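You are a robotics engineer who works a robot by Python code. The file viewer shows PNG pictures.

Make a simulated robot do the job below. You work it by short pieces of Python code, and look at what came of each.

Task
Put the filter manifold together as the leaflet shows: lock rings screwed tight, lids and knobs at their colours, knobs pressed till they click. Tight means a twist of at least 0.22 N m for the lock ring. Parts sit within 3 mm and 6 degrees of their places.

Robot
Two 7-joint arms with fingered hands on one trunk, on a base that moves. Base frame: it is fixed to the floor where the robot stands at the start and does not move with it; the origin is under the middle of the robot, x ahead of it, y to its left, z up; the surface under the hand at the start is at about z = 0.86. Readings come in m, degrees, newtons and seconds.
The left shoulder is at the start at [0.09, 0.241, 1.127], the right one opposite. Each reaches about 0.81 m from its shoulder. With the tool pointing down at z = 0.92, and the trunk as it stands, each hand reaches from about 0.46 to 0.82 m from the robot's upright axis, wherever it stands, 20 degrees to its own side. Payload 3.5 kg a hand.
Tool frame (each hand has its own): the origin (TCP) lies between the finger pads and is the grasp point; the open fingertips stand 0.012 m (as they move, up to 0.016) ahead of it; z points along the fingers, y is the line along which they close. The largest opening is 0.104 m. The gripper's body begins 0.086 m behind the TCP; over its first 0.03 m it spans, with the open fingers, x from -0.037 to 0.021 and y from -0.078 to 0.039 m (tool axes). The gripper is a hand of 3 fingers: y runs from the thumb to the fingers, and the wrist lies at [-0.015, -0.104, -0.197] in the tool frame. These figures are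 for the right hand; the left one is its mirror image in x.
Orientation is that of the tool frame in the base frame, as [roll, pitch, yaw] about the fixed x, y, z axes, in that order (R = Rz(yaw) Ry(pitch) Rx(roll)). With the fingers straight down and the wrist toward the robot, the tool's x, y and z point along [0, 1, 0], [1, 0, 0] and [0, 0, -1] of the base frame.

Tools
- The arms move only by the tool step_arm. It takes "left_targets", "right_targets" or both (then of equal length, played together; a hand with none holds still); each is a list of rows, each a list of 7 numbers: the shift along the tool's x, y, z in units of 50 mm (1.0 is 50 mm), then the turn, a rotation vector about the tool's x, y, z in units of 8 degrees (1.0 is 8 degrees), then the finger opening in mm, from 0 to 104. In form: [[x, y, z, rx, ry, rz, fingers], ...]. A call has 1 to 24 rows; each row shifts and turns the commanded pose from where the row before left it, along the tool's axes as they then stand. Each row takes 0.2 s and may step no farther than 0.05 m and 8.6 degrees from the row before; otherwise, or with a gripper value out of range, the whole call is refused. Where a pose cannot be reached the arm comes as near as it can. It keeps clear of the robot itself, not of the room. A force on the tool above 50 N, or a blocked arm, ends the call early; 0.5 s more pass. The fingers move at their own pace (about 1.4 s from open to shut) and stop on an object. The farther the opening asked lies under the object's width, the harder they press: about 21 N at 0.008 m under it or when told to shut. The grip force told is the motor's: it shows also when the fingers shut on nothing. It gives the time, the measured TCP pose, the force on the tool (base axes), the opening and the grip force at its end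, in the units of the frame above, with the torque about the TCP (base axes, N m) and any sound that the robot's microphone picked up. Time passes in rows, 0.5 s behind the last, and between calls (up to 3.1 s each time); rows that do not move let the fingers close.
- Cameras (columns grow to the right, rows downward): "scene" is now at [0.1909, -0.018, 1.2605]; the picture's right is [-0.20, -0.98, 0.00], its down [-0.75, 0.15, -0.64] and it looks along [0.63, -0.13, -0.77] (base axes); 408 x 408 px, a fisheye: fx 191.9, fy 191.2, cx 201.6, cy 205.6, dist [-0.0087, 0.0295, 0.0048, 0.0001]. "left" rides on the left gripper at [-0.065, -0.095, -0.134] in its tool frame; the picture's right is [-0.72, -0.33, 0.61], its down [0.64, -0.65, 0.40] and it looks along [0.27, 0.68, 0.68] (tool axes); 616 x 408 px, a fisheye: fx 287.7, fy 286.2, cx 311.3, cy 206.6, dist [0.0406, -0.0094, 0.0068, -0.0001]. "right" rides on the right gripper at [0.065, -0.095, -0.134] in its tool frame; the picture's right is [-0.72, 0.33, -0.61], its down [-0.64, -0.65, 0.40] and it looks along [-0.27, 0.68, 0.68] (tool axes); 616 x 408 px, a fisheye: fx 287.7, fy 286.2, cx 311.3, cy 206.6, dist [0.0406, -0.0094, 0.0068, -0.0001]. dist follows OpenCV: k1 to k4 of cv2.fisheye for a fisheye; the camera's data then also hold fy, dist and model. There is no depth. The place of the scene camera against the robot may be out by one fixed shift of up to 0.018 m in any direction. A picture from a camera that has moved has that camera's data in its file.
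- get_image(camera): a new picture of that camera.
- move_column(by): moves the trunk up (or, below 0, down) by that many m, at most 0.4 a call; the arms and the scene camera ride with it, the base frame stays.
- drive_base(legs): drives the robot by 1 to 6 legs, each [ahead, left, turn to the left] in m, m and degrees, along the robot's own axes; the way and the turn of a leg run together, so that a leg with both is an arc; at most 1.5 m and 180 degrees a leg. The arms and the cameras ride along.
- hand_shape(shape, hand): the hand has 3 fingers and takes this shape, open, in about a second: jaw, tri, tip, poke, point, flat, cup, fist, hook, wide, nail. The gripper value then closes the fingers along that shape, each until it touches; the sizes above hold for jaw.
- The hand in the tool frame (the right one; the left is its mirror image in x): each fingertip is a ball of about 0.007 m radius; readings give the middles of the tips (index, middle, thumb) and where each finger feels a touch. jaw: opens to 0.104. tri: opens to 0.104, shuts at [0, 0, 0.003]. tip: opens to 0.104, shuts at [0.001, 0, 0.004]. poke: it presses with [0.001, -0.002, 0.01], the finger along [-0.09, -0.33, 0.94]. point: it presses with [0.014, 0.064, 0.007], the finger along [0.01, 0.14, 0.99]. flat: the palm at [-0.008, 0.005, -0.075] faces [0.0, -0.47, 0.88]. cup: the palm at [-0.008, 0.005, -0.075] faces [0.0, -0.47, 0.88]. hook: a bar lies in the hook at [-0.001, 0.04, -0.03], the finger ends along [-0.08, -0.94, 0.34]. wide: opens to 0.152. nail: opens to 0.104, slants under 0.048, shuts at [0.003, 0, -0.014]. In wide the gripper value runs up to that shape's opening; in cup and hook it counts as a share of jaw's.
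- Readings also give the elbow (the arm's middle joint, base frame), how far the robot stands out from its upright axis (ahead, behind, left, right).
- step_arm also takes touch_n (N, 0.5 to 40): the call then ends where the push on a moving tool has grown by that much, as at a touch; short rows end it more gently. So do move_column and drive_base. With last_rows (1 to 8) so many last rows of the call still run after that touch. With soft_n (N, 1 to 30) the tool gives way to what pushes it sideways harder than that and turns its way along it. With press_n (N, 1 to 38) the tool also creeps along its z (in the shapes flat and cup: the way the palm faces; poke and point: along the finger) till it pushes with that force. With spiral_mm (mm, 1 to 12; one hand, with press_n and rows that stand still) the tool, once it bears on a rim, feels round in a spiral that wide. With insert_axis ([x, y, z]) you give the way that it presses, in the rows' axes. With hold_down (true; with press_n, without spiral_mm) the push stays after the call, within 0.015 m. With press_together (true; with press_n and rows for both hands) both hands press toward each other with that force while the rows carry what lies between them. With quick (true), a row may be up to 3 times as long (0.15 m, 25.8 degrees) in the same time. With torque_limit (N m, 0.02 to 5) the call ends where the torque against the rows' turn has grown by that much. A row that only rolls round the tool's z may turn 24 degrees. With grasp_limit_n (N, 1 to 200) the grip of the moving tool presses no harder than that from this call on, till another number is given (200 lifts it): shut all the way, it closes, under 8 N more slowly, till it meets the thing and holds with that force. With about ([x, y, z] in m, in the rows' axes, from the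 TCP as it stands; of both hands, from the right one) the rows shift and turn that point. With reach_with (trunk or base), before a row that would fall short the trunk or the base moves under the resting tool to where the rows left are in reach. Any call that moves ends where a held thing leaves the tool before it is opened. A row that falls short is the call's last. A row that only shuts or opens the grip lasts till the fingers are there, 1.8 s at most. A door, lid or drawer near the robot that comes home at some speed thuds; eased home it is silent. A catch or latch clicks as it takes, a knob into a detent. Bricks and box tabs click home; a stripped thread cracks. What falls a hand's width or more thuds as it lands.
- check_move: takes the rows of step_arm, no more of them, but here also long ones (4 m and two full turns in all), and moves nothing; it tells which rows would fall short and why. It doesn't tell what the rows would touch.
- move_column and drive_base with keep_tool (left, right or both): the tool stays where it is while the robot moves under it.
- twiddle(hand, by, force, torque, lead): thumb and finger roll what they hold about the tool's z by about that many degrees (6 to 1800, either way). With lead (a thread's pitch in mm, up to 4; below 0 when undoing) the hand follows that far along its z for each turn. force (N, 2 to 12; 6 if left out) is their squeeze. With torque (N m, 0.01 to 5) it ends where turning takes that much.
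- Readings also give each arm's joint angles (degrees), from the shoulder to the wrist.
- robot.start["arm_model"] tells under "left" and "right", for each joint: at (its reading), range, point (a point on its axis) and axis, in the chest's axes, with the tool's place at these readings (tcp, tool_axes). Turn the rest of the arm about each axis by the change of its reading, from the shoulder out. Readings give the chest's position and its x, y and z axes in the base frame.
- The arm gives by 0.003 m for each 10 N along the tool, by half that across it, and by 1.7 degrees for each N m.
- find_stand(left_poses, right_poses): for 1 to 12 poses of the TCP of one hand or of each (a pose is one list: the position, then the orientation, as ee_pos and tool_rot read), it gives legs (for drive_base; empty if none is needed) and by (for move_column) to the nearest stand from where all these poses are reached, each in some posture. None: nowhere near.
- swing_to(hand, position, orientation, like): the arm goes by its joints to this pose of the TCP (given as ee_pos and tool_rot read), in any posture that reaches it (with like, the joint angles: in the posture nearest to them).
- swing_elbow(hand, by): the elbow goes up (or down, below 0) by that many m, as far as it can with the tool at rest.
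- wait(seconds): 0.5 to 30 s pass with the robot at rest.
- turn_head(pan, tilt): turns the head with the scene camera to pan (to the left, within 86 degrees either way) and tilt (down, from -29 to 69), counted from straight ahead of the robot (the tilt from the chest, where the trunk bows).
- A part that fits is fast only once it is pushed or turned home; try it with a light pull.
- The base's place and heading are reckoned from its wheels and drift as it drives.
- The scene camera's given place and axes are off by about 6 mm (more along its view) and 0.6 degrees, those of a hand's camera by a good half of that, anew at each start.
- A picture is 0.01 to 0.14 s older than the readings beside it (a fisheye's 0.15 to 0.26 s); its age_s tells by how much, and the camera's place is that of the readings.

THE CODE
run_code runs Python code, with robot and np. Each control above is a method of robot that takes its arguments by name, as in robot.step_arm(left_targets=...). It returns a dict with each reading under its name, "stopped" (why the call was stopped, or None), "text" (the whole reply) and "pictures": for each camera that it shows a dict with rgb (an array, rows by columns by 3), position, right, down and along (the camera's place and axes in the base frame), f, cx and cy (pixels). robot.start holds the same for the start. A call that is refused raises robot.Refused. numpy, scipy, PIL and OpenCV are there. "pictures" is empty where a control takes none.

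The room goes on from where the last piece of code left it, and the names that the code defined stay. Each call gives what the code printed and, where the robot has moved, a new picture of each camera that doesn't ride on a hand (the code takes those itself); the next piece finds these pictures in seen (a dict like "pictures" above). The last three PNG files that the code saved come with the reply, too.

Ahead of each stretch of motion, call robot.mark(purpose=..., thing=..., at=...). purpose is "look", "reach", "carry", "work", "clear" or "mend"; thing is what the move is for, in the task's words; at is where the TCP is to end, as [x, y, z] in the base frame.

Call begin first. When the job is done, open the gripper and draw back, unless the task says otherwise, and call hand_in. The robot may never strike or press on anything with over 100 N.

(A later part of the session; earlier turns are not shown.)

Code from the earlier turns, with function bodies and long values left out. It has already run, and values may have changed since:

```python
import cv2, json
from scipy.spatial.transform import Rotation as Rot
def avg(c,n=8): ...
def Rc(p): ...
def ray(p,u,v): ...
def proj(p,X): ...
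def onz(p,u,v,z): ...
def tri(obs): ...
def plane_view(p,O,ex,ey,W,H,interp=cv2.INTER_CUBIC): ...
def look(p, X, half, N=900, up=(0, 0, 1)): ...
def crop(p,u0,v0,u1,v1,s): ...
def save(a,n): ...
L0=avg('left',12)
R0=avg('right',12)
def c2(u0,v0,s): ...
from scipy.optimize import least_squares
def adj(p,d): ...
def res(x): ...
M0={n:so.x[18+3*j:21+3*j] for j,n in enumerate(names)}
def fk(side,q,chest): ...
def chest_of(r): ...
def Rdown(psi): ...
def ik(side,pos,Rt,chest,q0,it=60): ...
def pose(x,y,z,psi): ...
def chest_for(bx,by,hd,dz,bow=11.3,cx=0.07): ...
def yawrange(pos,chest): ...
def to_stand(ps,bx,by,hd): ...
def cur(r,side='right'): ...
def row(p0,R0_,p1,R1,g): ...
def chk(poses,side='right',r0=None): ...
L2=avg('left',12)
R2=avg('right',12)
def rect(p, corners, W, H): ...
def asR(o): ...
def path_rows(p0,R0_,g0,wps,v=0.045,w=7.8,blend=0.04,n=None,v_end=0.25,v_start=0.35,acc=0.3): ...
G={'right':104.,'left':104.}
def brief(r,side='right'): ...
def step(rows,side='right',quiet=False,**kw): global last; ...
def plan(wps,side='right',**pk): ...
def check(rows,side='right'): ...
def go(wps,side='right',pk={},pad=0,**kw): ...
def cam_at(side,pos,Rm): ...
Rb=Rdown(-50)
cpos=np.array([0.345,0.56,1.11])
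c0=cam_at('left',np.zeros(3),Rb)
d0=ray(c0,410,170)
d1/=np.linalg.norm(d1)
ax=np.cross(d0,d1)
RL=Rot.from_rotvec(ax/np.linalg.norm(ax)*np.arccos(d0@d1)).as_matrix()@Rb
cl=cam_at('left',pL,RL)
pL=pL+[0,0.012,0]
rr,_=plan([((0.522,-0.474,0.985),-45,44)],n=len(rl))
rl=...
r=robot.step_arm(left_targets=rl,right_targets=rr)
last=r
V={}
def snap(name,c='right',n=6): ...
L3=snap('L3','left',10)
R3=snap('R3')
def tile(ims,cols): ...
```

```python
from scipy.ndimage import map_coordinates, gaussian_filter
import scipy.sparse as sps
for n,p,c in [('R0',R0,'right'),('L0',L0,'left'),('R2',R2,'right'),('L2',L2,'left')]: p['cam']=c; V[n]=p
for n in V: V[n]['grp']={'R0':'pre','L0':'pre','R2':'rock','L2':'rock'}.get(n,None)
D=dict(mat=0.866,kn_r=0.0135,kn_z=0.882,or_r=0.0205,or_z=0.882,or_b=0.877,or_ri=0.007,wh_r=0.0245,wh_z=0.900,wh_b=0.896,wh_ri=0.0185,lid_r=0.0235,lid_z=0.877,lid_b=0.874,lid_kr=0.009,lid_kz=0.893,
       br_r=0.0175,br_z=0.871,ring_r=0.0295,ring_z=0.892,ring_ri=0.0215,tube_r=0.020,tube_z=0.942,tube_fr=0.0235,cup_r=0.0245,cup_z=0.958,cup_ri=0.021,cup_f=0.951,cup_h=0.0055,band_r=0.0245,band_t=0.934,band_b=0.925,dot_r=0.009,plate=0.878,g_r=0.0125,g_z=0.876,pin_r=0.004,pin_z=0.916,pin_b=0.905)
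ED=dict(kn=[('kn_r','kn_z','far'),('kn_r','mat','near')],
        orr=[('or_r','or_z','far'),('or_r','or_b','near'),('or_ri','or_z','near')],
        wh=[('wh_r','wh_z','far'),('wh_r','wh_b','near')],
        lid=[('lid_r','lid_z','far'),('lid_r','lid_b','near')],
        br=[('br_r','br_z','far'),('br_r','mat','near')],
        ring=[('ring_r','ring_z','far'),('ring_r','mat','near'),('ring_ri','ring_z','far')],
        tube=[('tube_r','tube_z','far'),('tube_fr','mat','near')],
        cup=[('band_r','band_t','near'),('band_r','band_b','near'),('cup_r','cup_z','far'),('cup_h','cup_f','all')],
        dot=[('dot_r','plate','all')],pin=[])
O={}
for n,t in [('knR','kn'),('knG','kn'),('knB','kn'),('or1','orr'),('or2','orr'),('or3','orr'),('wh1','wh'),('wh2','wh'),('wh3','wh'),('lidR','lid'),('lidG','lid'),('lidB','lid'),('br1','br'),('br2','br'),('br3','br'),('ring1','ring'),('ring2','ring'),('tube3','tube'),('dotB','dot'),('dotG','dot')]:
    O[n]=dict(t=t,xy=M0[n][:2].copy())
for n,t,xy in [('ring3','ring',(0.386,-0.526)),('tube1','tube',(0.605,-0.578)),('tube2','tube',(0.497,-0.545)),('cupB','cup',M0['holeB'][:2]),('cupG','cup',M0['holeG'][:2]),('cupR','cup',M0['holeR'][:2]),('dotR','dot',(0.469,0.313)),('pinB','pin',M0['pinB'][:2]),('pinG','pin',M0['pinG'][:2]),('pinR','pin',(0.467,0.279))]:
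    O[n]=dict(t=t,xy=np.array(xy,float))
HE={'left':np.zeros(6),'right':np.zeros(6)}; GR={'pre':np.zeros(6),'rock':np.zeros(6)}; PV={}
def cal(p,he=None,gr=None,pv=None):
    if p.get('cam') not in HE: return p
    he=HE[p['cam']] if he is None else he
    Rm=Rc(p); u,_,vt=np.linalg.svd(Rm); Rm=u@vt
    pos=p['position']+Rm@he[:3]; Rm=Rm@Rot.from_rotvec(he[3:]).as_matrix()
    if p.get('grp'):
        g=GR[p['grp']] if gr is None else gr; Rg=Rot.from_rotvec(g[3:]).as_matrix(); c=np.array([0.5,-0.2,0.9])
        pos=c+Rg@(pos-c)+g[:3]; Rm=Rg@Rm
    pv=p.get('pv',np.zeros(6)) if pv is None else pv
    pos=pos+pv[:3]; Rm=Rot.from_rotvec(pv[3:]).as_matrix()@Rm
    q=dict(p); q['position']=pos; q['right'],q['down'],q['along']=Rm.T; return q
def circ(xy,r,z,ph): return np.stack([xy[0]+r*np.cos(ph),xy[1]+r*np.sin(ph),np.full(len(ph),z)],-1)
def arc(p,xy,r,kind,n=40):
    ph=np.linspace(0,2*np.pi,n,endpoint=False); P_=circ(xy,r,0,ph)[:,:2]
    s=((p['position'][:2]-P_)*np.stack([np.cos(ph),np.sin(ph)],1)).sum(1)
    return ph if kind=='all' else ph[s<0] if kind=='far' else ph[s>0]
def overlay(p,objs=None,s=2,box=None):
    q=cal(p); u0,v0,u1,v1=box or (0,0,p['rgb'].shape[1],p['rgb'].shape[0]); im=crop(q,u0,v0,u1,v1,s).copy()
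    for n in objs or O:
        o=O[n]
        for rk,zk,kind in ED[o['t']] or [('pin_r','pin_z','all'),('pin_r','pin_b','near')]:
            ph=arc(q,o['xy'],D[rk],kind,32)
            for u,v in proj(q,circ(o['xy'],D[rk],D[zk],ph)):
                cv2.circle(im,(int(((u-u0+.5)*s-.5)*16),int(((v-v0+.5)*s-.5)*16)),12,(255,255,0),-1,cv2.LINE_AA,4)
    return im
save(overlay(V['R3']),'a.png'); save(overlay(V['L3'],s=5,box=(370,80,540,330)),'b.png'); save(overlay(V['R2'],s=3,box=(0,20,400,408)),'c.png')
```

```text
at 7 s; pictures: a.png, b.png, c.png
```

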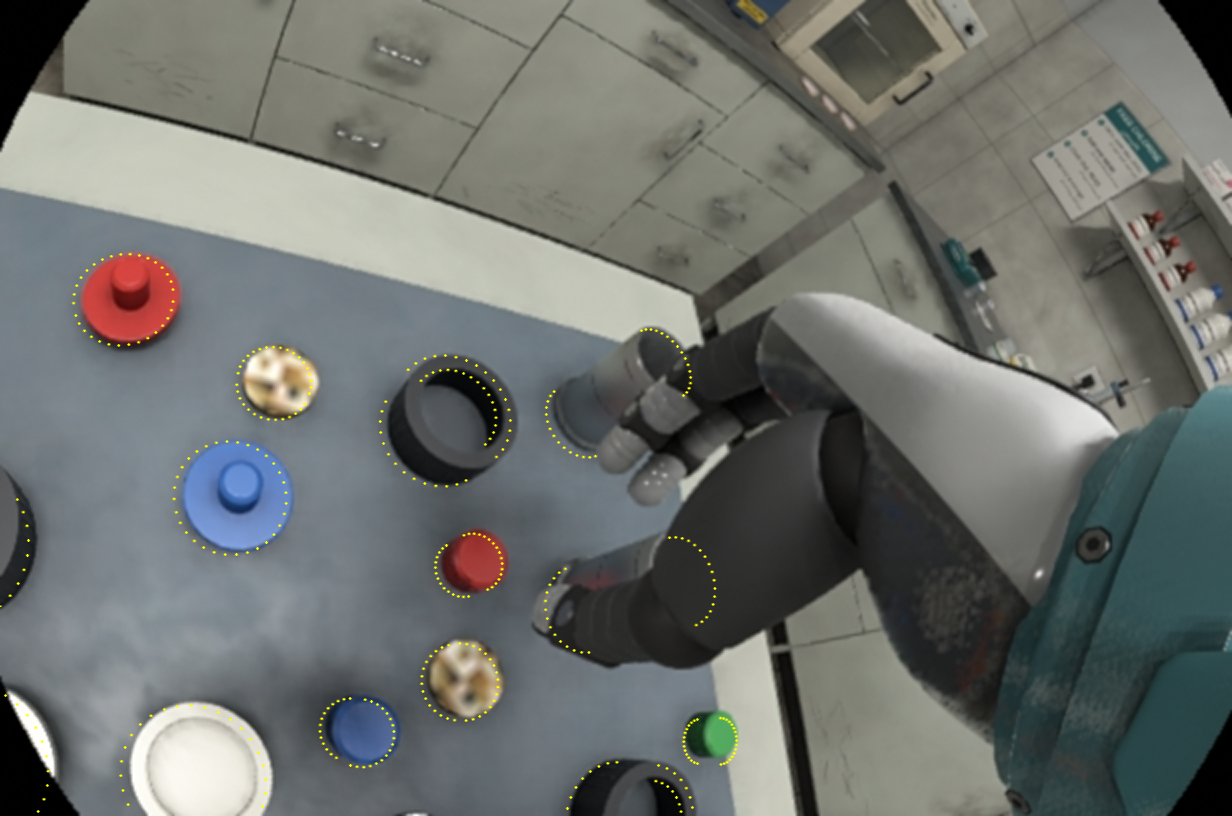

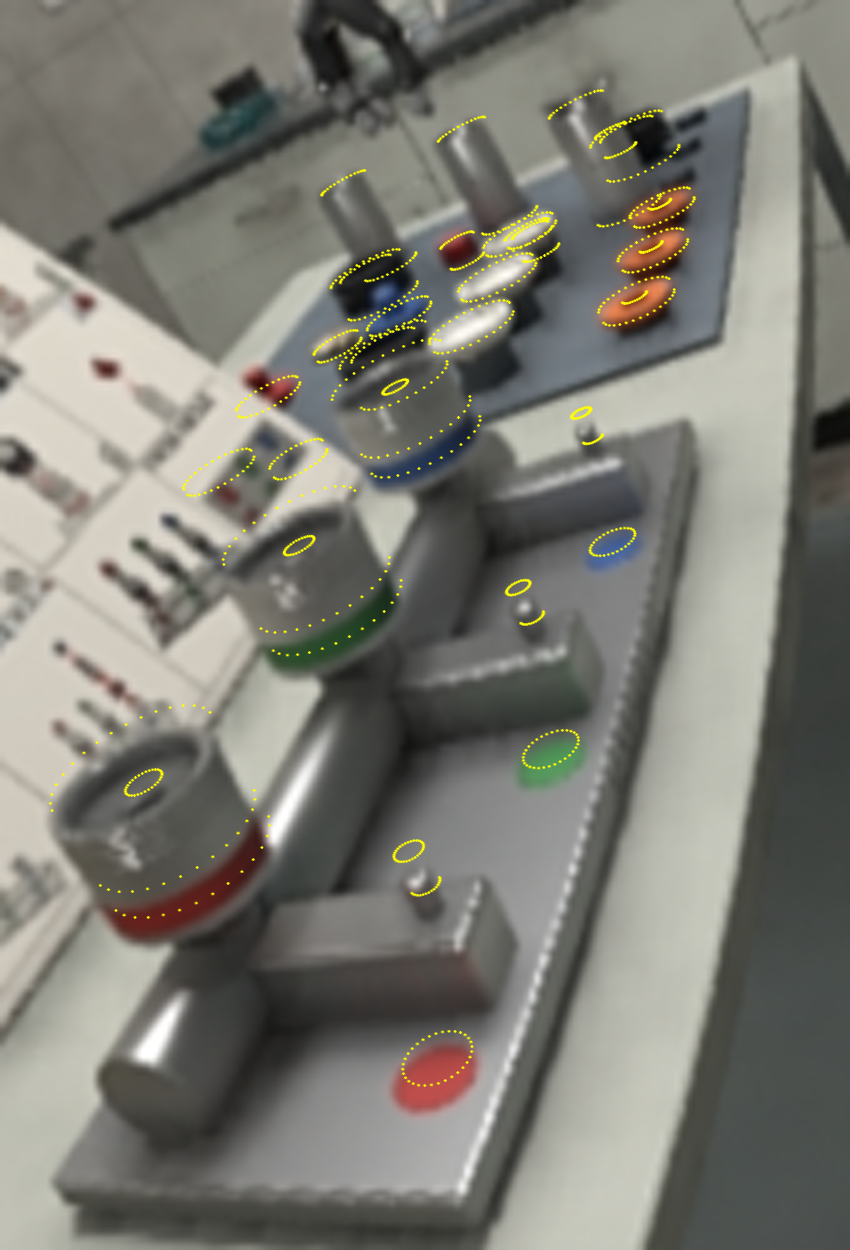

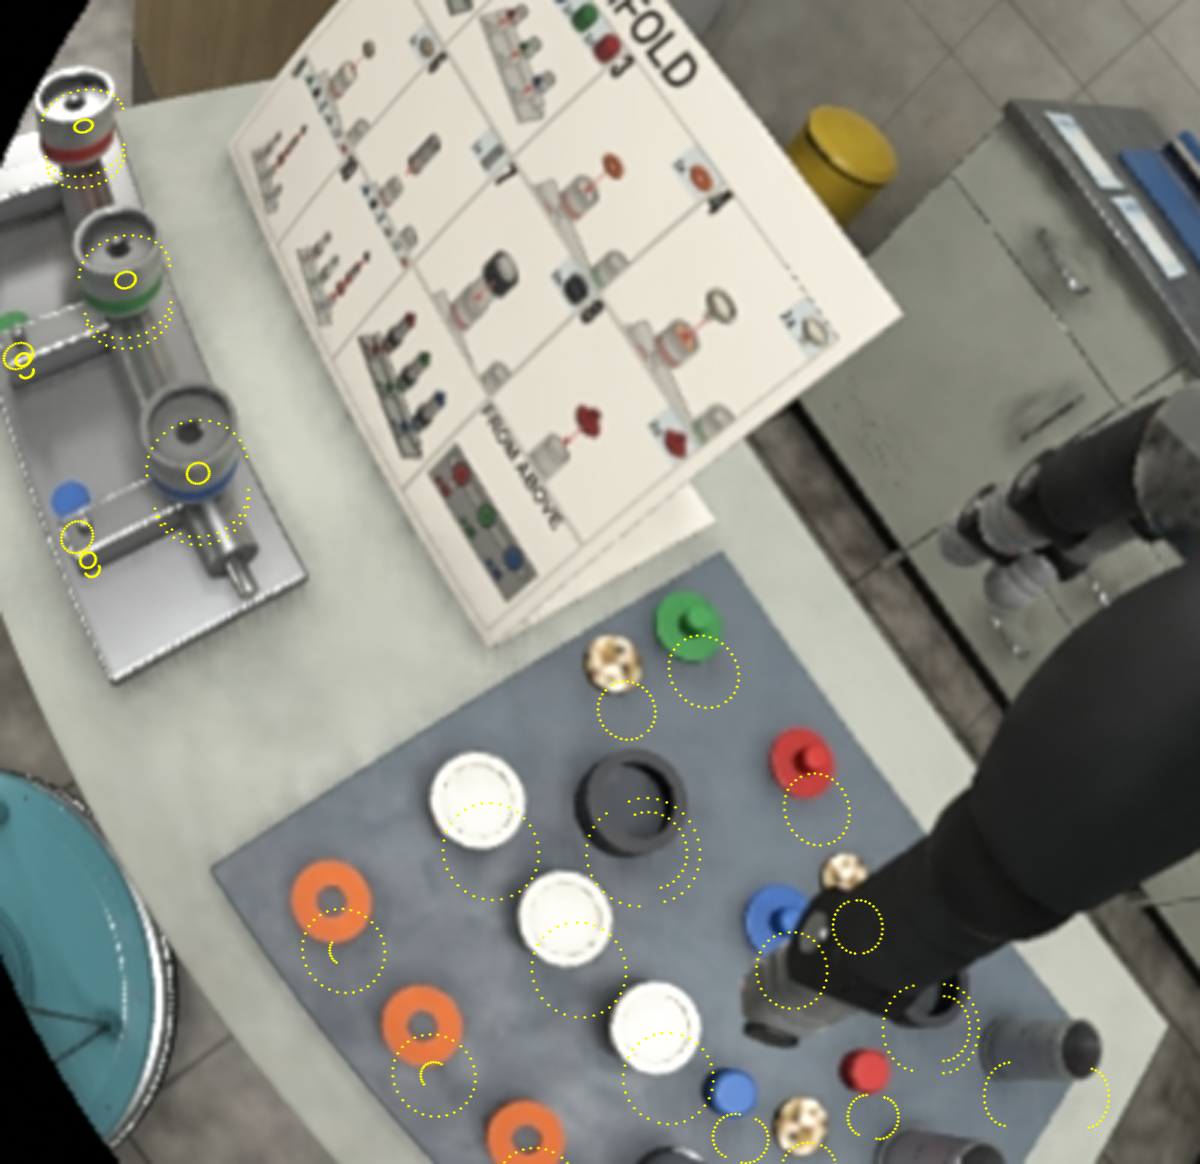

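```python
for n in ['R2','L2']: V.pop(n)
old=V['R3']
last=robot.wait(seconds=0.5); brief(last); brief(last,'left')
L3=snap('L3','left',10); R3=snap('R3')
g=lambda p:cv2.cvtColor(p['rgb'][100:400,20:270],cv2.COLOR_RGB2GRAY).astype(np.float32)
print('shift',cv2.phaseCorrelate(g(old),g(R3)),old['position'],R3['position'])
def handmask(p):
    m=np.zeros((408,616),np.uint8)
    poly=np.array([(616,185),(590,190),(555,205),(500,175),(440,148),(400,140),(375,152),(335,170),(305,195),(292,225),(310,255),(325,258),(318,282),(280,292),(262,305),(240,360),(262,375),(300,350),(325,338),(360,335),(425,288),(450,340),(495,370),(495,408),(616,408)])
    if p['cam']=='left': poly=poly*[-1,1]+[616,0]
    cv2.fillPoly(m,[poly],1); return m
def find_edges(p,q,xy,r,z,kind,srch,n=48,mask=None,thr=6):
    ph=arc(q,xy,r,kind,n)
    if len(ph)==0: return None
    uv=proj(q,circ(xy,r,z,ph)); t=proj(q,circ(xy,r,z,ph+0.01))-uv
    nr=np.stack([t[:,1],-t[:,0]],1); nr/=np.linalg.norm(nr,axis=1)[:,None]
    s=np.arange(-srch-1,srch+1.01,0.25); P_=uv[:,None]+nr[:,None]*s[None,:,None]
    if 'sm' not in p: p['sm']=gaussian_filter(p['rgbf'],(0.5,0.5,0))
    ok=(P_[...,0].min(1)>1)&(P_[...,0].max(1)<614)&(P_[...,1].min(1)>1)&(P_[...,1].max(1)<406)
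    pr=np.stack([map_coordinates(p['sm'][...,c],[P_[...,1],P_[...,0]],order=1) for c in range(3)],-1)
    gr=np.linalg.norm(pr[:,4:]-pr[:,:-4],axis=-1); sc=s[2:-2]
    k=np.argmax(gr*np.exp(-0.5*(sc/(srch*1.2))**2),1); k=np.clip(k,1,len(sc)-2); i=np.arange(len(ph))
    for _ in range(3): k=np.clip(k+(gr[i,k+1]>gr[i,k]).astype(int)-(gr[i,k-1]>gr[i,k]).astype(int),1,len(sc)-2)
    a,b,c=gr[i,k-1],gr[i,k],gr[i,k+1]; off=sc[k]+0.25*np.clip(0.5*(a-c)/np.minimum(a-2*b+c,-1e-6),-1,1)
    ok&=(b>thr)&(b>=a)&(b>=c)
    if mask is not None: ok&=mask[np.clip(uv[:,1].astype(int),0,407),np.clip(uv[:,0].astype(int),0,615)]==0
    return ph[ok],(uv+nr*off[:,None])[ok],nr[ok]
VIS={'R0':['knR','knG','knB','or1','or2','or3','wh1','wh2','wh3','lidR','lidG','lidB','br1','br2','br3','ring1','ring2','tube3','cupB','cupG'],
     'L0':['or1','or2','wh1','wh2','lidR','lidG','lidB','br1','br2','ring1','ring2','cupB','cupR','dotB','dotG'],
     'R3':['knR','knG','knB','wh3','lidR','lidB','br2','br3','ring1','ring2','ring3','tube1'],
     'L3':['cupR','cupG','cupB','dotR','dotG','dotB','or1','or2','or3','wh1']}
PTS=[]  # (view, obj, zkey, u, v, sigma)
FIX={}
def bundle(srch=2.5,verbose=True,views=None):
    views=views or list(VIS); obs=[]
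    for vn in views:
        p=V[vn]; q=cal(p); m=handmask(p) if p.get('mask') is None else p['mask']
        for n in VIS[vn]:
            for rk,zk,kind in ED[O[n]['t']]:
                if (vn,n,rk) in SKIP or (vn,None,rk) in SKIP: continue
                e=find_edges(p,q,O[n]['xy'],D[rk],D[zk],kind,srch,mask=m,n=16 if D[rk]<0.008 else 36)
                if e is not None and len(e[0]): obs.append((vn,n,rk,zk,*e))
    dk=sorted({o[2] for o in obs}|{o[3] for o in obs}|{t[2] for t in PTS}); on=sorted({o[1] for o in obs}|{t[1] for t in PTS})
    x0=np.r_[HE['left'],HE['right'],GR['pre'],np.concatenate([V[v].get('pv',np.zeros(6)) for v in views]),[D[k] for k in dk],np.concatenate([O[n]['xy'] for n in on])]
    iv=18; idk=iv+6*len(views); io=idk+len(dk)
    dI={k:idk+i for i,k in enumerate(dk)}; oI={n:io+2*i for i,n in enumerate(on)}
    pk={}
    for vn in views:
        ob=[o for o in obs if o[0]==vn]
        pk[vn]=[np.concatenate([np.full(len(o[4]),f(o)) for o in ob]) for f in (lambda o:oI[o[1]],lambda o:dI[o[2]],lambda o:dI[o[3]])]+[np.concatenate([o[j] for o in ob]) for j in (4,5,6)] if ob else None
    sg=np.r_[[0.0025]*3,[np.radians(0.3)]*3,[0.0025]*3,[np.radians(0.3)]*3,0.004,0.004,0.0003,0.0005,0.0005,0.008,np.tile([0.0003]*3+[0.0007]*3,len(views))]
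    def rs(x,split=False):
        out=[]
        for i,vn in enumerate(views):
            p=V[vn]; q=cal(p,x[0:6] if p['cam']=='left' else x[6:12],x[12:18],x[iv+6*i:iv+6*i+6]); rr=[np.zeros(0)]
            if pk[vn] is not None:
                a,b,c,ph,uv,nr=pk[vn]
                X=np.stack([x[a]+x[b]*np.cos(ph),x[a+1]+x[b]*np.sin(ph),x[c]],1)
                e=((proj(q,X)-uv)*nr).sum(1)/0.35; rr.append(np.sign(e)*np.sqrt(np.log1p(e*e))*0.5)
            for t in PTS:
                if t[0]==vn: rr.append((proj(q,[x[oI[t[1]]],x[oI[t[1]]+1],x[dI[t[2]]]])-t[3:5])/t[5])
            out.append(np.concatenate(rr))
        if split: return out
        return np.concatenate(out+[x[:idk]/sg,(x[idk:]-x0[idk:])/0.02,[(x[dI[k]]-v[0])/v[1] for k,v in FIX.items() if k in dI]])
    so=least_squares(rs,x0,x_scale=1e-3,max_nfev=12); x=so.x
    HE['left'],HE['right'],GR['pre']=x[:6],x[6:12],x[12:18]
    for i,vn in enumerate(views): V[vn]['pv']=x[iv+6*i:iv+6*i+6]
    for k in dk: D[k]=x[dI[k]]
    for n in on: O[n]['xy']=x[oI[n]:oI[n]+2].copy()
    if verbose:
        sd=np.sqrt(np.diag(np.linalg.inv(so.jac.T@so.jac)))
        print('HE',{k:(v*1000).round(1).tolist() for k,v in HE.items()},'sdR',(sd[6:12]*1000).round(1),'pre',(GR['pre']*1000).round(1))
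        print({vn:(round(float(np.median(np.abs(e)))*0.7,2),(V[vn]['pv']*1000).round(1).tolist()) for vn,e in zip(views,rs(x,True))})
        print({k:round(D[k],4) for k in dk})
        print({n:(O[n]['xy'].round(4).tolist(),round(float(sd[oI[n]:oI[n]+2].max()*1000),1)) for n in on})
SKIP={('L3',None,'cup_h'),('L3',None,'or_ri'),('L0',None,'band_r')}
for k in ['cup_z','cup_f','band_t','band_b','plate','pin_z','pin_b']: D[k]-=0.004
for s in (5,3,2): bundle(s,False)
bundle(1.5)
save(overlay(V['R3']),'a.png'); save(overlay(V['L3'],s=5,box=(370,80,540,330)),'b.png'); save(overlay(V['R0'],s=3,box=(0,20,400,408)),'c.png')
```

```text
t=7.6 right p=[0.5203, -0.4789, 0.9855] rpy=[-179.8, 0.0, 45.2] F=[-1.0, 0.0, 0.5] M=[0.01, -0.02, 0.0] w=0.0428 gf=0.0 stop=None
    {} {'right_mean force': [0.11, 0.16, 0.01]} []
t=7.6 left p=[0.4671, 0.4598, 1.0507] rpy=[143.4, 9.5, 29.8] F=[-0.2, 0.6, 0.1] M=[0.01, 0.0, 0.01] w=0.1034 gf=0.1 stop=None
    {} {'left_mean force': [0.28, -0.08, -0.12]} []
shift ((-0.1829594921289157, 0.062094669815422776), 0.9991274825032552) [ 0.4995 -0.3644  1.1195] [ 0.4997 -0.3639  1.1195]
HE {'left': [1.3, 0.4, 3.6, 2.6, 3.2, 1.8], 'right': [1.2, -0.4, -2.3, -4.2, 6.5, -3.6]} sdR [1.5 1.7 1.5 1.8 1.8 1.9] pre [-0.   1.   0.1  0.  -0.1  2.4]
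{'R0': (0.19, [-0.0, -0.1, 0.1, -0.1, -0.2, -0.1]), 'L0': (0.17, [0.0, 0.1, -0.0, 0.2, -0.1, 0.1]), 'R3': (0.21, [0.0, 0.0, -0.1, 0.1, 0.2, 0.1]), 'L3': (0.19, [-0.0, -0.0, 0.0, -0.0, 0.1, -0.3])}
{'band_b': np.float64(0.9211), 'band_r': np.float64(0.0243), 'band_t': np.float64(0.9304), 'br_r': np.float64(0.0165), 'br_z': np.float64(0.8703), 'cup_f': np.float64(0.9448), 'cup_h': np.float64(0.0062), 'cup_r': np.float64(0.0212), 'cup_z': np.float64(0.9536), 'dot_r': np.float64(0.0108), 'kn_r': np.float64(0.0134), 'kn_z': np.float64(0.8833), 'lid_b': np.float64(0.876), 'lid_r': np.float64(0.0228), 'lid_z': np.float64(0.8773), 'mat': np.float64(0.867), 'or_b': np.float64(0.8788), 'or_r': np.float64(0.0198), 'or_ri': np.float64(0.0076), 'or_z': np.float64(0.8805), 'plate': np.float64(0.874), 'ring_r': np.float64(0.0297), 'ring_ri': np.float64(0.0217), 'ring_z': np.float64(0.8936), 'tube_fr': np.float64(0.0193), 'tube_r': np.float64(0.0178), 'tube_z': np.float64(0.9456), 'wh_b': np.float64(0.897), 'wh_r': np.float64(0.0245), 'wh_z': np.float64(0.8995)}
{'br1': ([0.6223, -0.2041], 1.7), 'br2': ([0.6261, -0.4083], 1.7), 'br3': ([0.4779, -0.4709], 1.7), 'cupB': ([0.4891, 0.024], 1.6), 'cupG': ([0.51, 0.147], 1.7), 'cupR': ([0.5305, 0.2706], 1.6), 'dotB': ([0.4277, 0.0679], 1.6), 'dotG': ([0.4489, 0.1913], 1.6), 'dotR': ([0.4698, 0.314], 1.6), 'knB': ([0.4677, -0.4156], 1.7), 'knG': ([0.4001, -0.603], 1.9), 'knR': ([0.5292, -0.4866], 1.7), 'lidB': ([0.5702, -0.3836], 1.6), 'lidG': ([0.6749, -0.2197], 1.6), 'lidR': ([0.6638, -0.3346], 1.6), 'or1': ([0.4052, -0.1867], 1.6), 'or2': ([0.3908, -0.2603], 1.7), 'or3': ([0.3788, -0.3372], 1.7), 'ring1': ([0.5596, -0.2669], 1.6), 'ring2': ([0.5999, -0.4888], 1.7), 'ring3': ([0.3832, -0.5304], 1.9), 'tube1': ([0.6067, -0.5805], 1.9), 'tube3':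 ([0.4018, -0.4213], 1.9), 'wh1': ([0.4943, -0.204], 1.6), 'wh2': ([0.481, -0.2778], 1.6), 'wh3': ([0.4674, -0.3515], 1.7)}
at 8 s; pictures: scene, a.png, b.png, c.png
```

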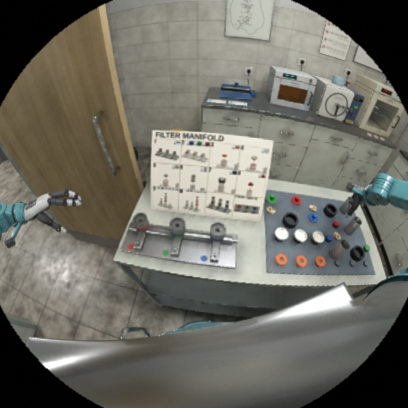

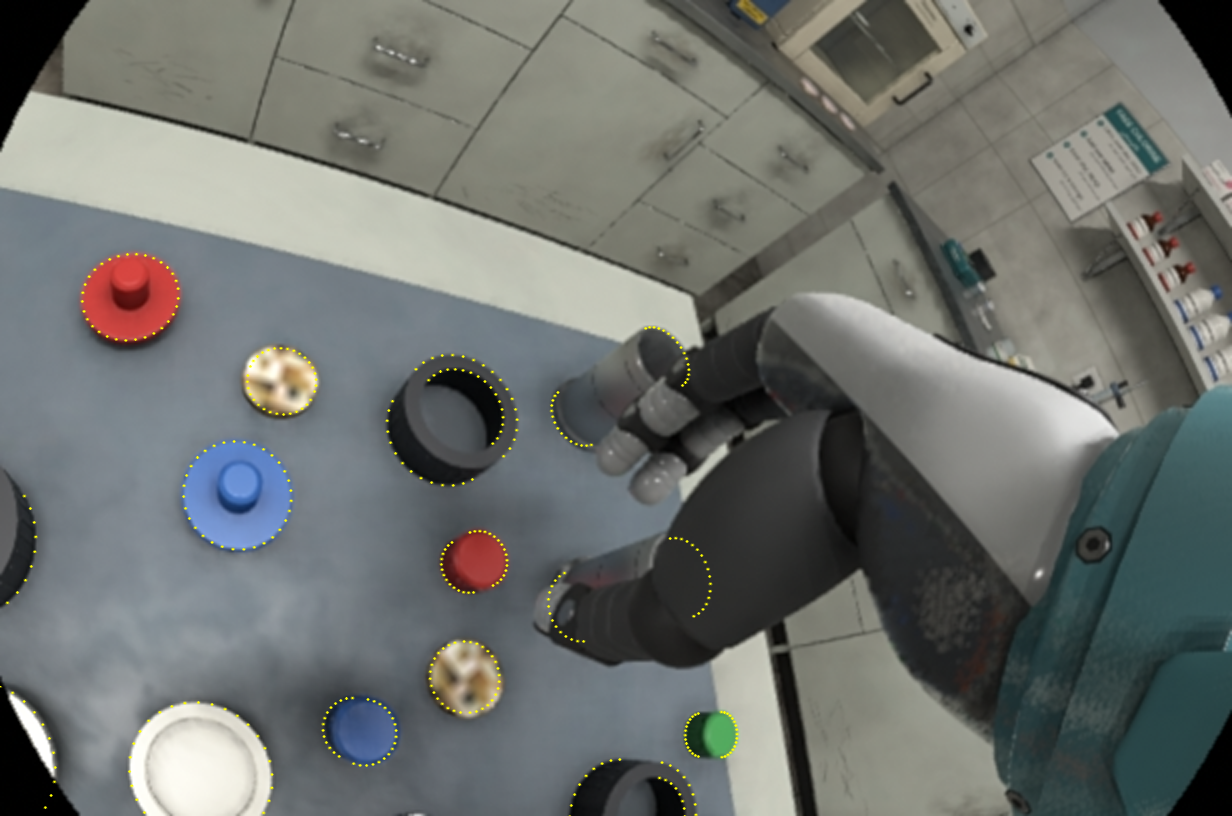

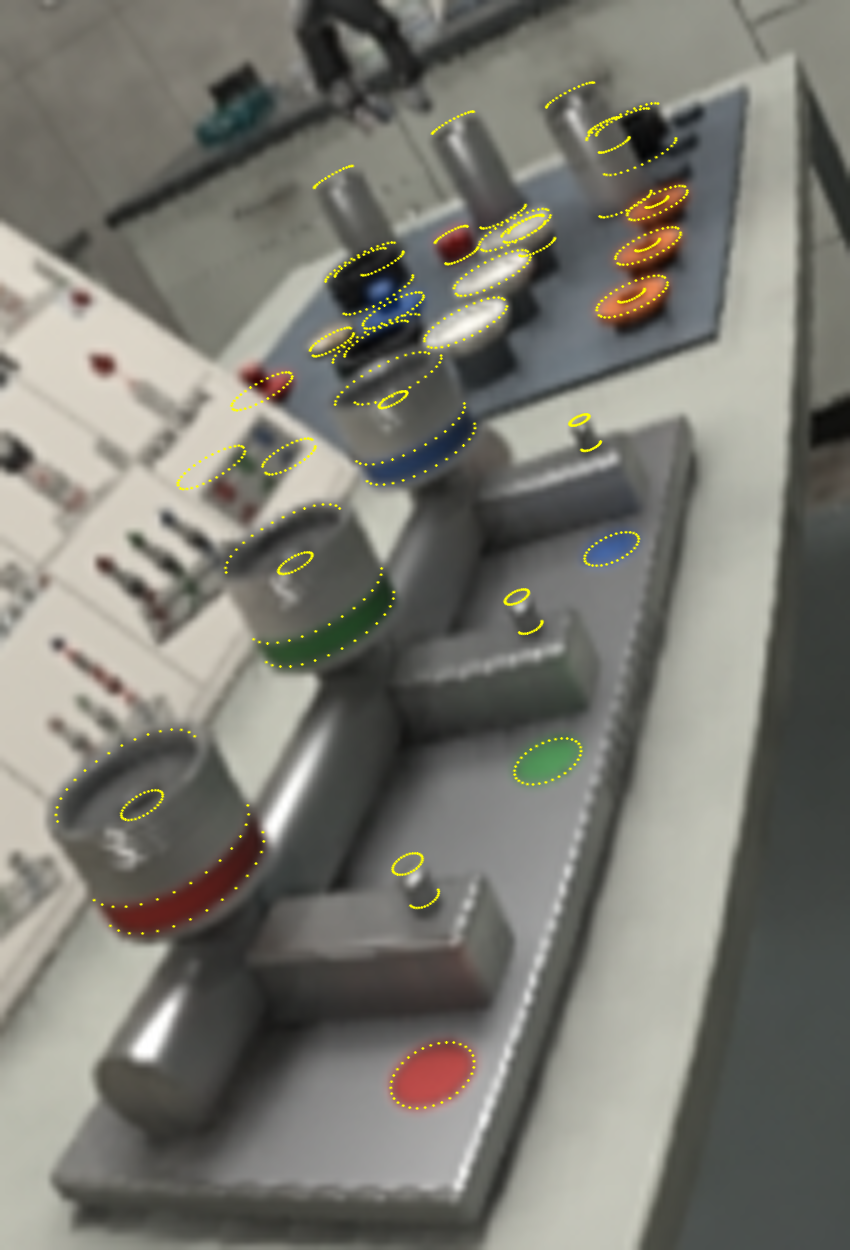

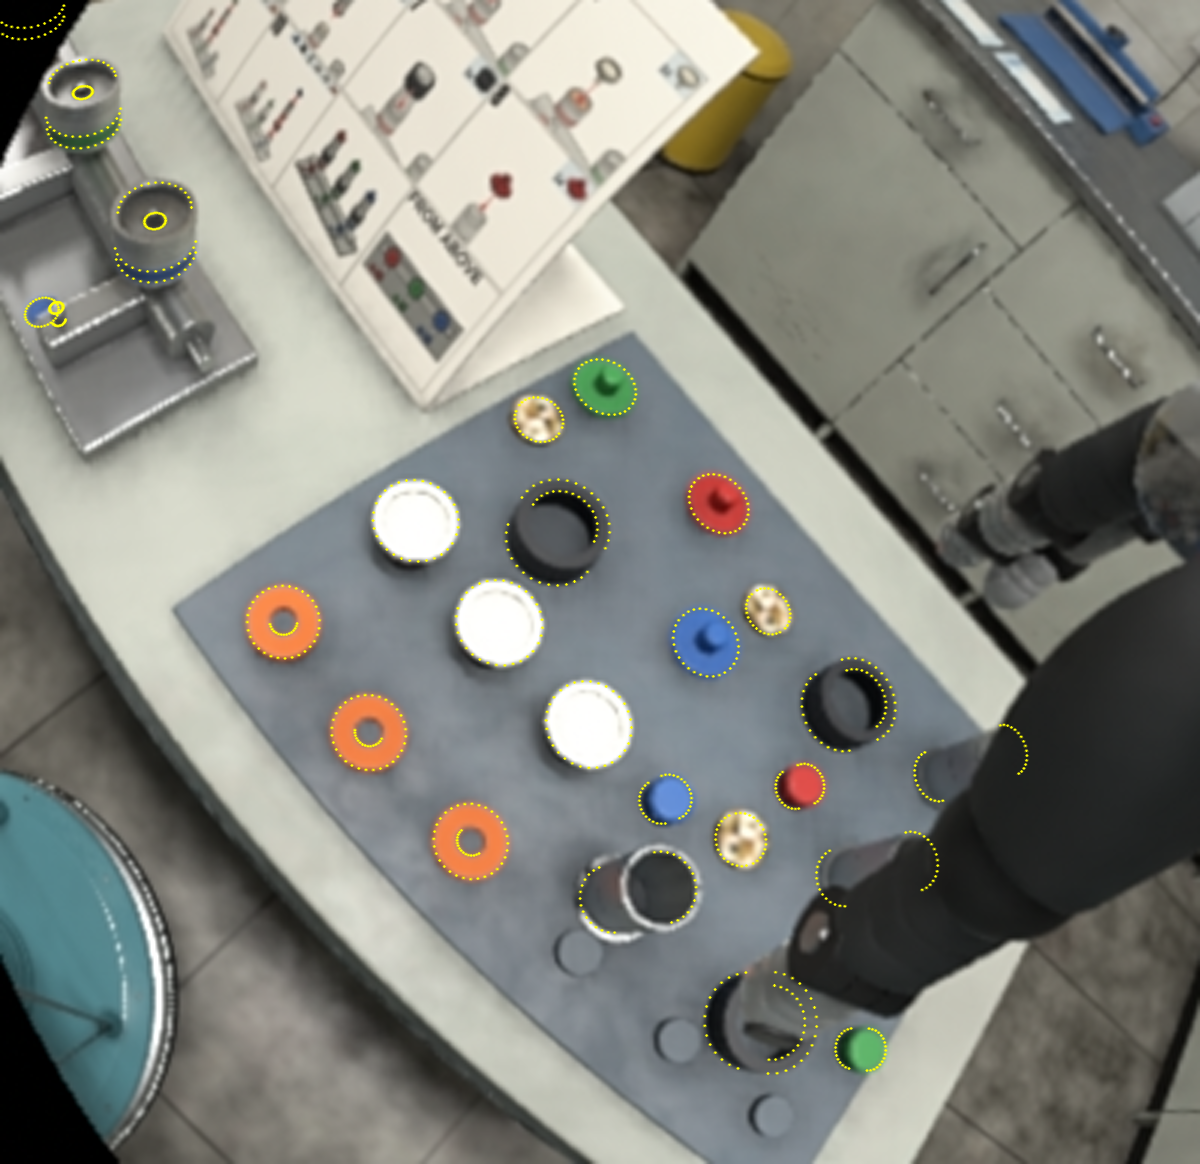

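```python
def gp(n,z,psi,dx=-0.002,dy=0.0):
    xy=O[n]['xy'] if isinstance(n,str) else np.asarray(n)[:2]
    return np.r_[xy,z]-Rdown(psi)@[dx,dy,0]
def tips_overlay(p,im,s,box):
    q=cal(p); pos,Rm=p['tcp']
    for t in p['rd']['right_fingertips']:
        X=pos+Rm@t; u,v=proj(q,X); rad=0.007/np.linalg.norm(X-q['position'])*q['f']*s
        cv2.circle(im,(int(((u-box[0]+.5)*s-.5)*16),int(((v-box[1]+.5)*s-.5)*16)),int(rad*16),(0,255,255),1,cv2.LINE_AA,4)
    return im
t=gp('knR',0.881,-45)
robot.mark(purpose='reach',thing='red knob',at=t.tolist())
go([(t+[0,0,0.06],-45,42),(t,-45,42)],pk=dict(v=0.03),pad=1)
p=snap('R4'); box=(220,170,380,350)
save(overlay(p),'a.png'); save(tips_overlay(p,overlay(p,['knR'],6,box),6,box),'b.png')
```

```text
t=9.3 right p=[0.5314, -0.4837, 0.8789] rpy=[-179.8, 0.1, 45.2] F=[1.0, 0.3, 0.1] M=[0.0, 0.0, 0.03] w=0.0418 gf=0.0 stop=None
    {"right joints allow a turn about the tool's z of": [100.0, -30.0]} {} []
at 9 s; pictures: scene, a.png, b.png
```

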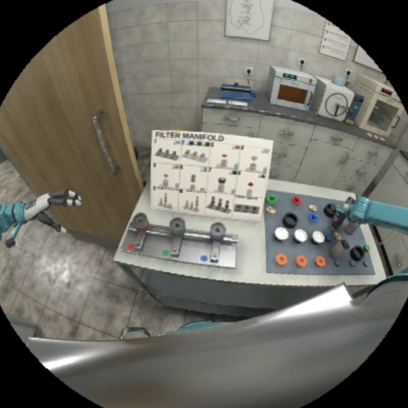

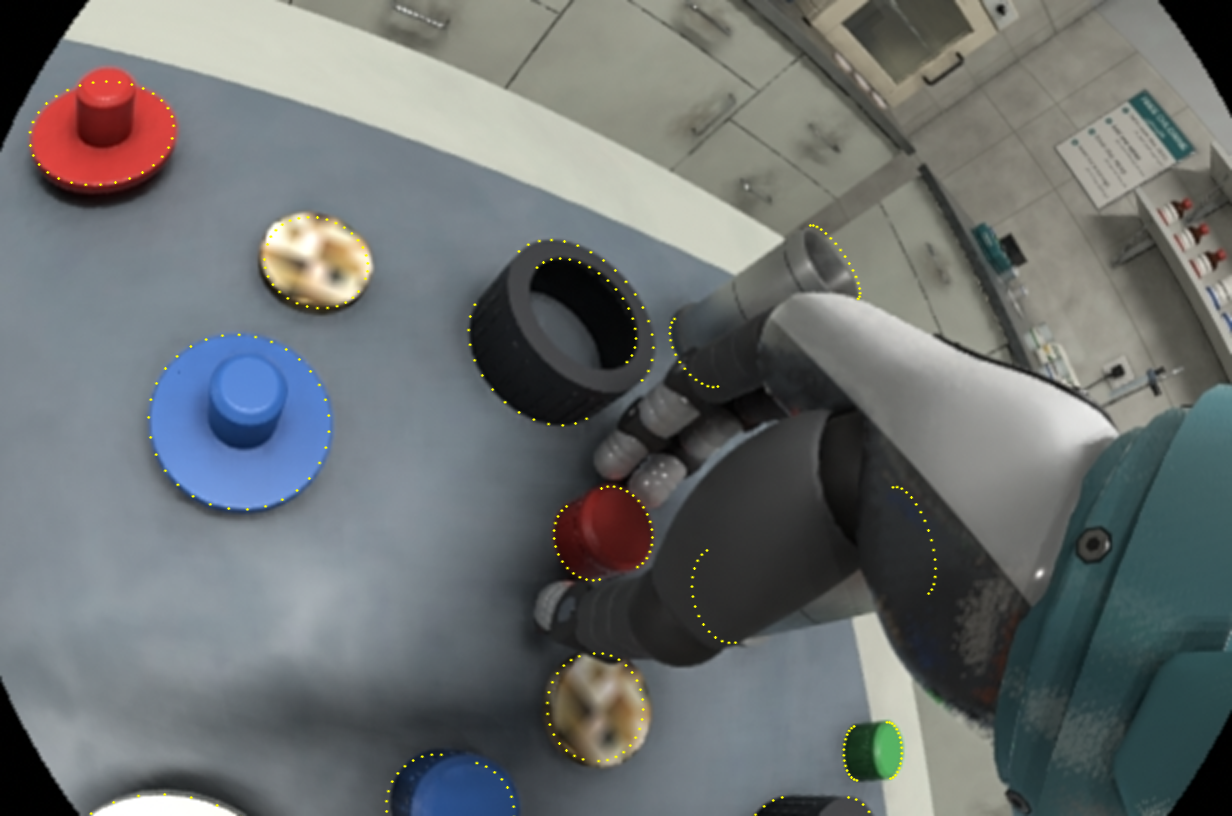

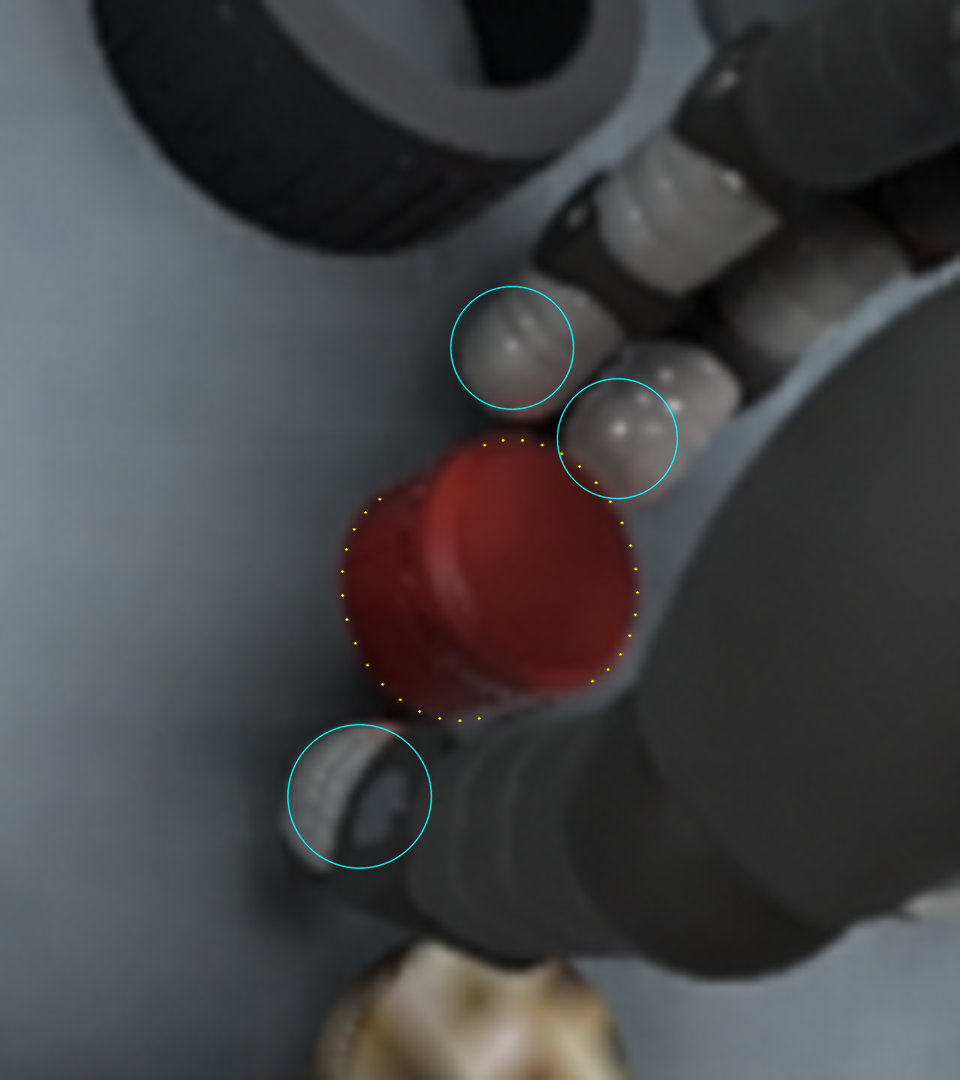

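```python
VIS['R4']=['knR','knG','knB','lidR','lidB','br2','br3','ring2']
def grip(g,side='right',**kw): return step([[0,0,0,0,0,0,g]],side,**kw)
grip(16); print(last['right_fingertips'])
p=snap('R5')
for s in (3,2): bundle(s,False)
bundle(1.5)
save(tips_overlay(p,overlay(p,['knR'],6,box),6,box),'b.png')
```

```text
t=10.5 right p=[0.5314, -0.4838, 0.8787] rpy=[-179.8, 0.0, 45.2] F=[0.0, -0.3, -0.3] M=[0.01, 0.02, 0.01] w=0.0206 gf=11.3 stop=None
    {"right joints allow a turn about the tool's z of": [100.0, -30.0]} {'right_mean force': [-0.18, 0.18, 0.1], 'right_touch': [[0.0043, 0.0119, 0.0044], [-0.0102, 0.0132, 0.0027], [-0.0011, -0.0129, 0.0022]]} []
[[0.0061, 0.016, 0.0046], [-0.0112, 0.018, 0.0038], [0.0005, -0.0175, 0.0021]]
HE {'left': [1.3, 0.4, 3.5, 2.5, 3.2, 1.6], 'right': [1.2, -0.3, -2.3, -4.3, 6.7, -3.7]} sdR [1.5 1.6 1.5 1.5 1.6 1.7] pre [-0.   0.9  0.1  0.  -0.1  2.2]
{'R0': (0.19, [-0.0, -0.1, 0.1, -0.1, -0.2, -0.1]), 'L0': (0.17, [0.0, 0.1, -0.0, 0.2, -0.1, 0.1]), 'R3': (0.21, [0.1, -0.1, -0.1, -0.1, 0.2, -0.1]), 'L3': (0.19, [-0.0, -0.0, -0.0, 0.0, 0.1, -0.3]), 'R4': (0.19, [-0.0, 0.1, 0.0, 0.2, 0.0, 0.2])}
{'band_b': np.float64(0.9212), 'band_r': np.float64(0.0245), 'band_t': np.float64(0.9304), 'br_r': np.float64(0.0166), 'br_z': np.float64(0.8702), 'cup_f': np.float64(0.9446), 'cup_h': np.float64(0.0062), 'cup_r': np.float64(0.0211), 'cup_z': np.float64(0.9536), 'dot_r': np.float64(0.0108), 'kn_r': np.float64(0.0133), 'kn_z': np.float64(0.8838), 'lid_b': np.float64(0.8757), 'lid_r': np.float64(0.023), 'lid_z': np.float64(0.8767), 'mat': np.float64(0.8668), 'or_b': np.float64(0.8788), 'or_r': np.float64(0.0198), 'or_ri': np.float64(0.0076), 'or_z': np.float64(0.8805), 'plate': np.float64(0.8739), 'ring_r': np.float64(0.0296), 'ring_ri': np.float64(0.0218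), 'ring_z': np.float64(0.8941), 'tube_fr': np.float64(0.0194), 'tube_r': np.float64(0.0178), 'tube_z': np.float64(0.9454), 'wh_b': np.float64(0.8969), 'wh_r': np.float64(0.0245), 'wh_z': np.float64(0.8995)}
{'br1': ([0.6224, -0.2044], 1.6), 'br2': ([0.6263, -0.4088], 1.6), 'br3': ([0.4777, -0.4713], 1.7), 'cupB': ([0.4891, 0.0239], 1.5), 'cupG': ([0.5101, 0.1469], 1.6), 'cupR': ([0.5305, 0.2706], 1.6), 'dotB': ([0.4276, 0.0678], 1.6), 'dotG': ([0.4489, 0.1912], 1.6), 'dotR': ([0.4698, 0.314], 1.6), 'knB': ([0.4674, -0.4159], 1.6), 'knG': ([0.4001, -0.603], 1.8), 'knR': ([0.5292, -0.4866], 1.7), 'lidB': ([0.5704, -0.3839], 1.6), 'lidG': ([0.6752, -0.22], 1.6), 'lidR': ([0.664, -0.3351], 1.6), 'or1': ([0.4052, -0.187], 1.6), 'or2': ([0.3908, -0.2605], 1.6), 'or3': ([0.3788, -0.3374], 1.7), 'ring1': ([0.5594, -0.2671], 1.6), 'ring2': ([0.5996, -0.4889], 1.6), 'ring3': ([0.3832, -0.5303], 1.8), 'tube1': ([0.6067, -0.5811], 1.8), 'tube3': ([0.4018, -0.4215], 1.8), 'wh1': ([0.4943, -0.2042], 1.6), 'wh2': ([0.481, -0.278], 1.6), 'wh3': ([0.4674, -0.3517], 1.6)}
at 10 s; pictures: scene, b.png
```

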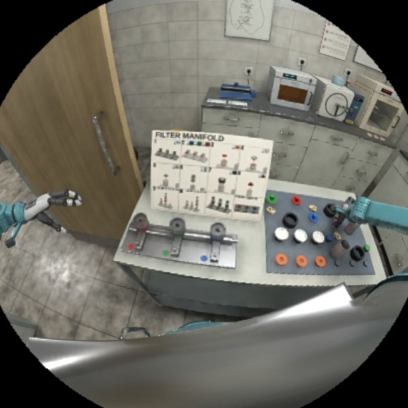

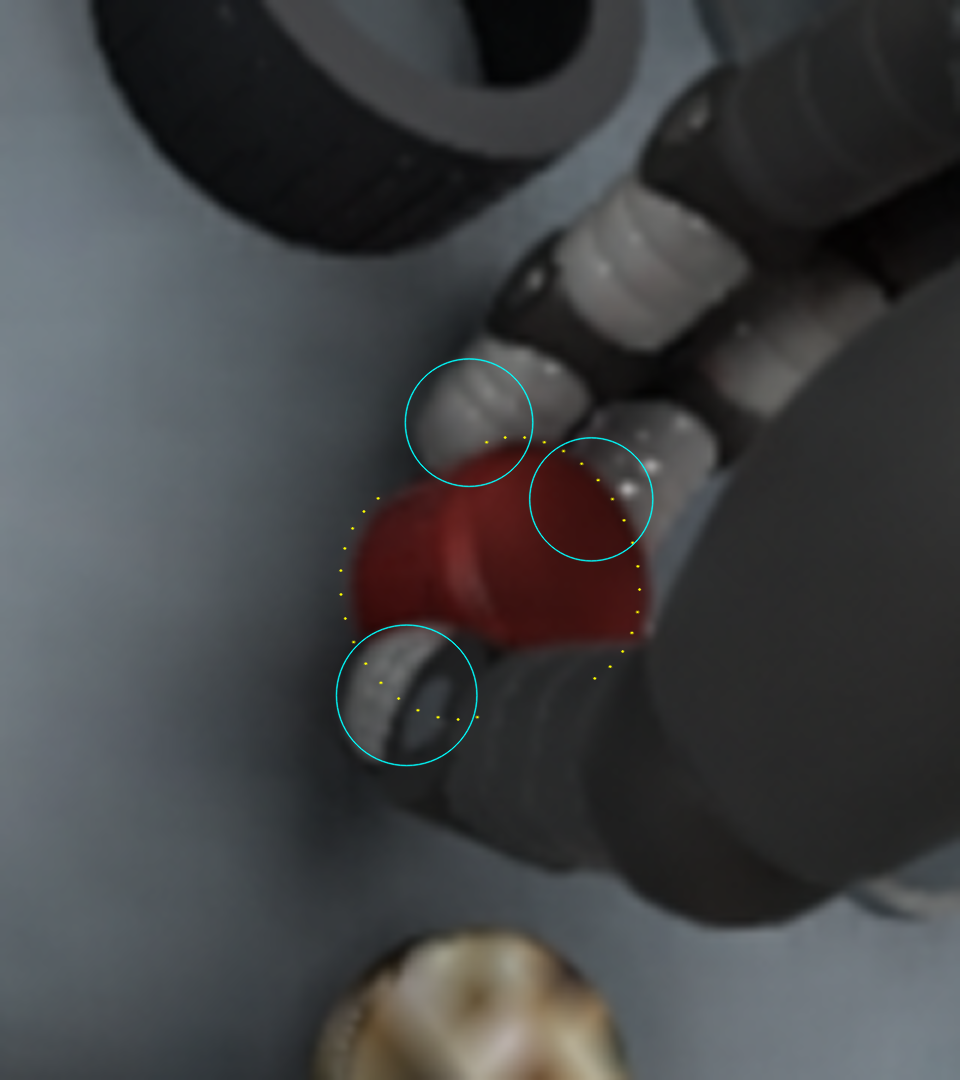

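```python
def circ3(P_):
    P_=np.array(P_)[:,:2]; A=2*(P_[1:]-P_[0]); b=(P_[1:]**2).sum(1)-(P_[0]**2).sum(); c=np.linalg.solve(A,b); return c,np.linalg.norm(P_[0]-c)
print(circ3(last['right_fingertips']),circ3(last['right_touch']))
O['pinR']['xy']=np.array([0.467,0.281]); O['pinG']['xy']=np.array([0.4465,0.158]); O['pinB']['xy']=np.array([0.4253,0.0347])
p0,_=cur(last); t=gp('pinR',0.934,55,-0.0044,0.0005)
wps=[(p0+[0,0,0.10],-45,12),((0.50,-0.15,0.99),5,12),(t+[0,-0.01,0.055],55,12),(t,55,12)]
G['right']=12
rows,ps_=plan(wps,pk if False else 'right',v=0.0495,w=8.5,blend=0.05,v_start=0.5,acc=0.4); print(len(rows),check(rows))
print(np.array([q[0] for q in ps_]).round(3))
```

```text
(array([-0.00445221,  0.00054589]), np.float64(0.01871305908864004)) (array([-0.00401047,  0.00072164]), np.float64(0.01392909948380852))
20 every row is in reach
[[ 0.531 -0.484  0.903]
 [ 0.531 -0.481  0.948]
 [ 0.529 -0.454  0.977]
 [ 0.524 -0.41   0.981]
 [ 0.52  -0.361  0.983]
 [ 0.515 -0.312  0.985]
 [ 0.511 -0.263  0.986]
 [ 0.506 -0.214  0.988]
 [ 0.501 -0.164  0.989]
 [ 0.497 -0.115  0.99 ]
 [ 0.493 -0.066  0.99 ]
 [ 0.488 -0.017  0.99 ]
 [ 0.484  0.032  0.99 ]
 [ 0.48   0.082  0.989]
 [ 0.476  0.131  0.989]
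 [ 0.471  0.18   0.989]
 [ 0.467  0.229  0.989]
 [ 0.464  0.269  0.975]
 [ 0.463  0.281  0.946]
 [ 0.463  0.283  0.934]]
at 10 s; pictures: scene
```

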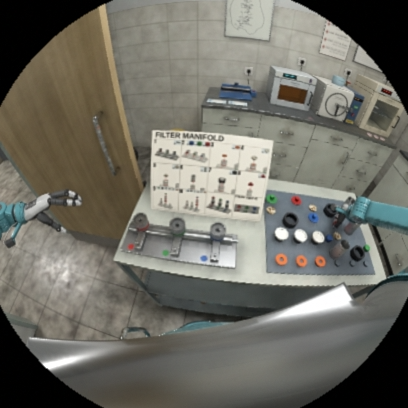

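```python
robot.mark(purpose='carry',thing='red knob',at=t.tolist())
step(rows+[[0,0,0,0,0,0,12]]*2); print(t, last['right_fingertips'],circ3(last['right_fingertips']))
p=snap('R6'); l=snap('L6','left')
save(overlay(p,['cupR','cupG','cupB','dotR','dotG','dotB','pinR','pinG','pinB']),'a.png'); save(tips_overlay(p,overlay(p,['pinR'],6,box),6,box),'b.png')
save(look(cal(l),(0.48,0.28,0.96),0.10,1100),'c.png')
```

```text
t=15.1 right p=[0.4638, 0.2844, 0.9327] rpy=[179.7, 0.3, 144.6] F=[0.1, 0.8, 0.0] M=[0.02, 0.0, 0.02] w=0.0206 gf=21.0 stop=None
    {"right joints allow a turn about the tool's z of": [50.0, -80.0]} {'right_mean force': [-0.34, 0.23, -0.49], 'right_touch': [[0.0039, 0.0125, 0.0036], [-0.0104, 0.0122, 0.0027], [0.0, -0.0115, 0.0016]]} []
[0.46310894 0.28311416 0.934     ] [[0.0059, 0.0156, 0.0032], [-0.0108, 0.0172, 0.0028], [0.0001, -0.0159, 0.0016]] (array([-0.00391367,  0.00112299]), np.float64(0.017489762115249798))
at 15 s; pictures: scene, a.png, b.png, c.png
```

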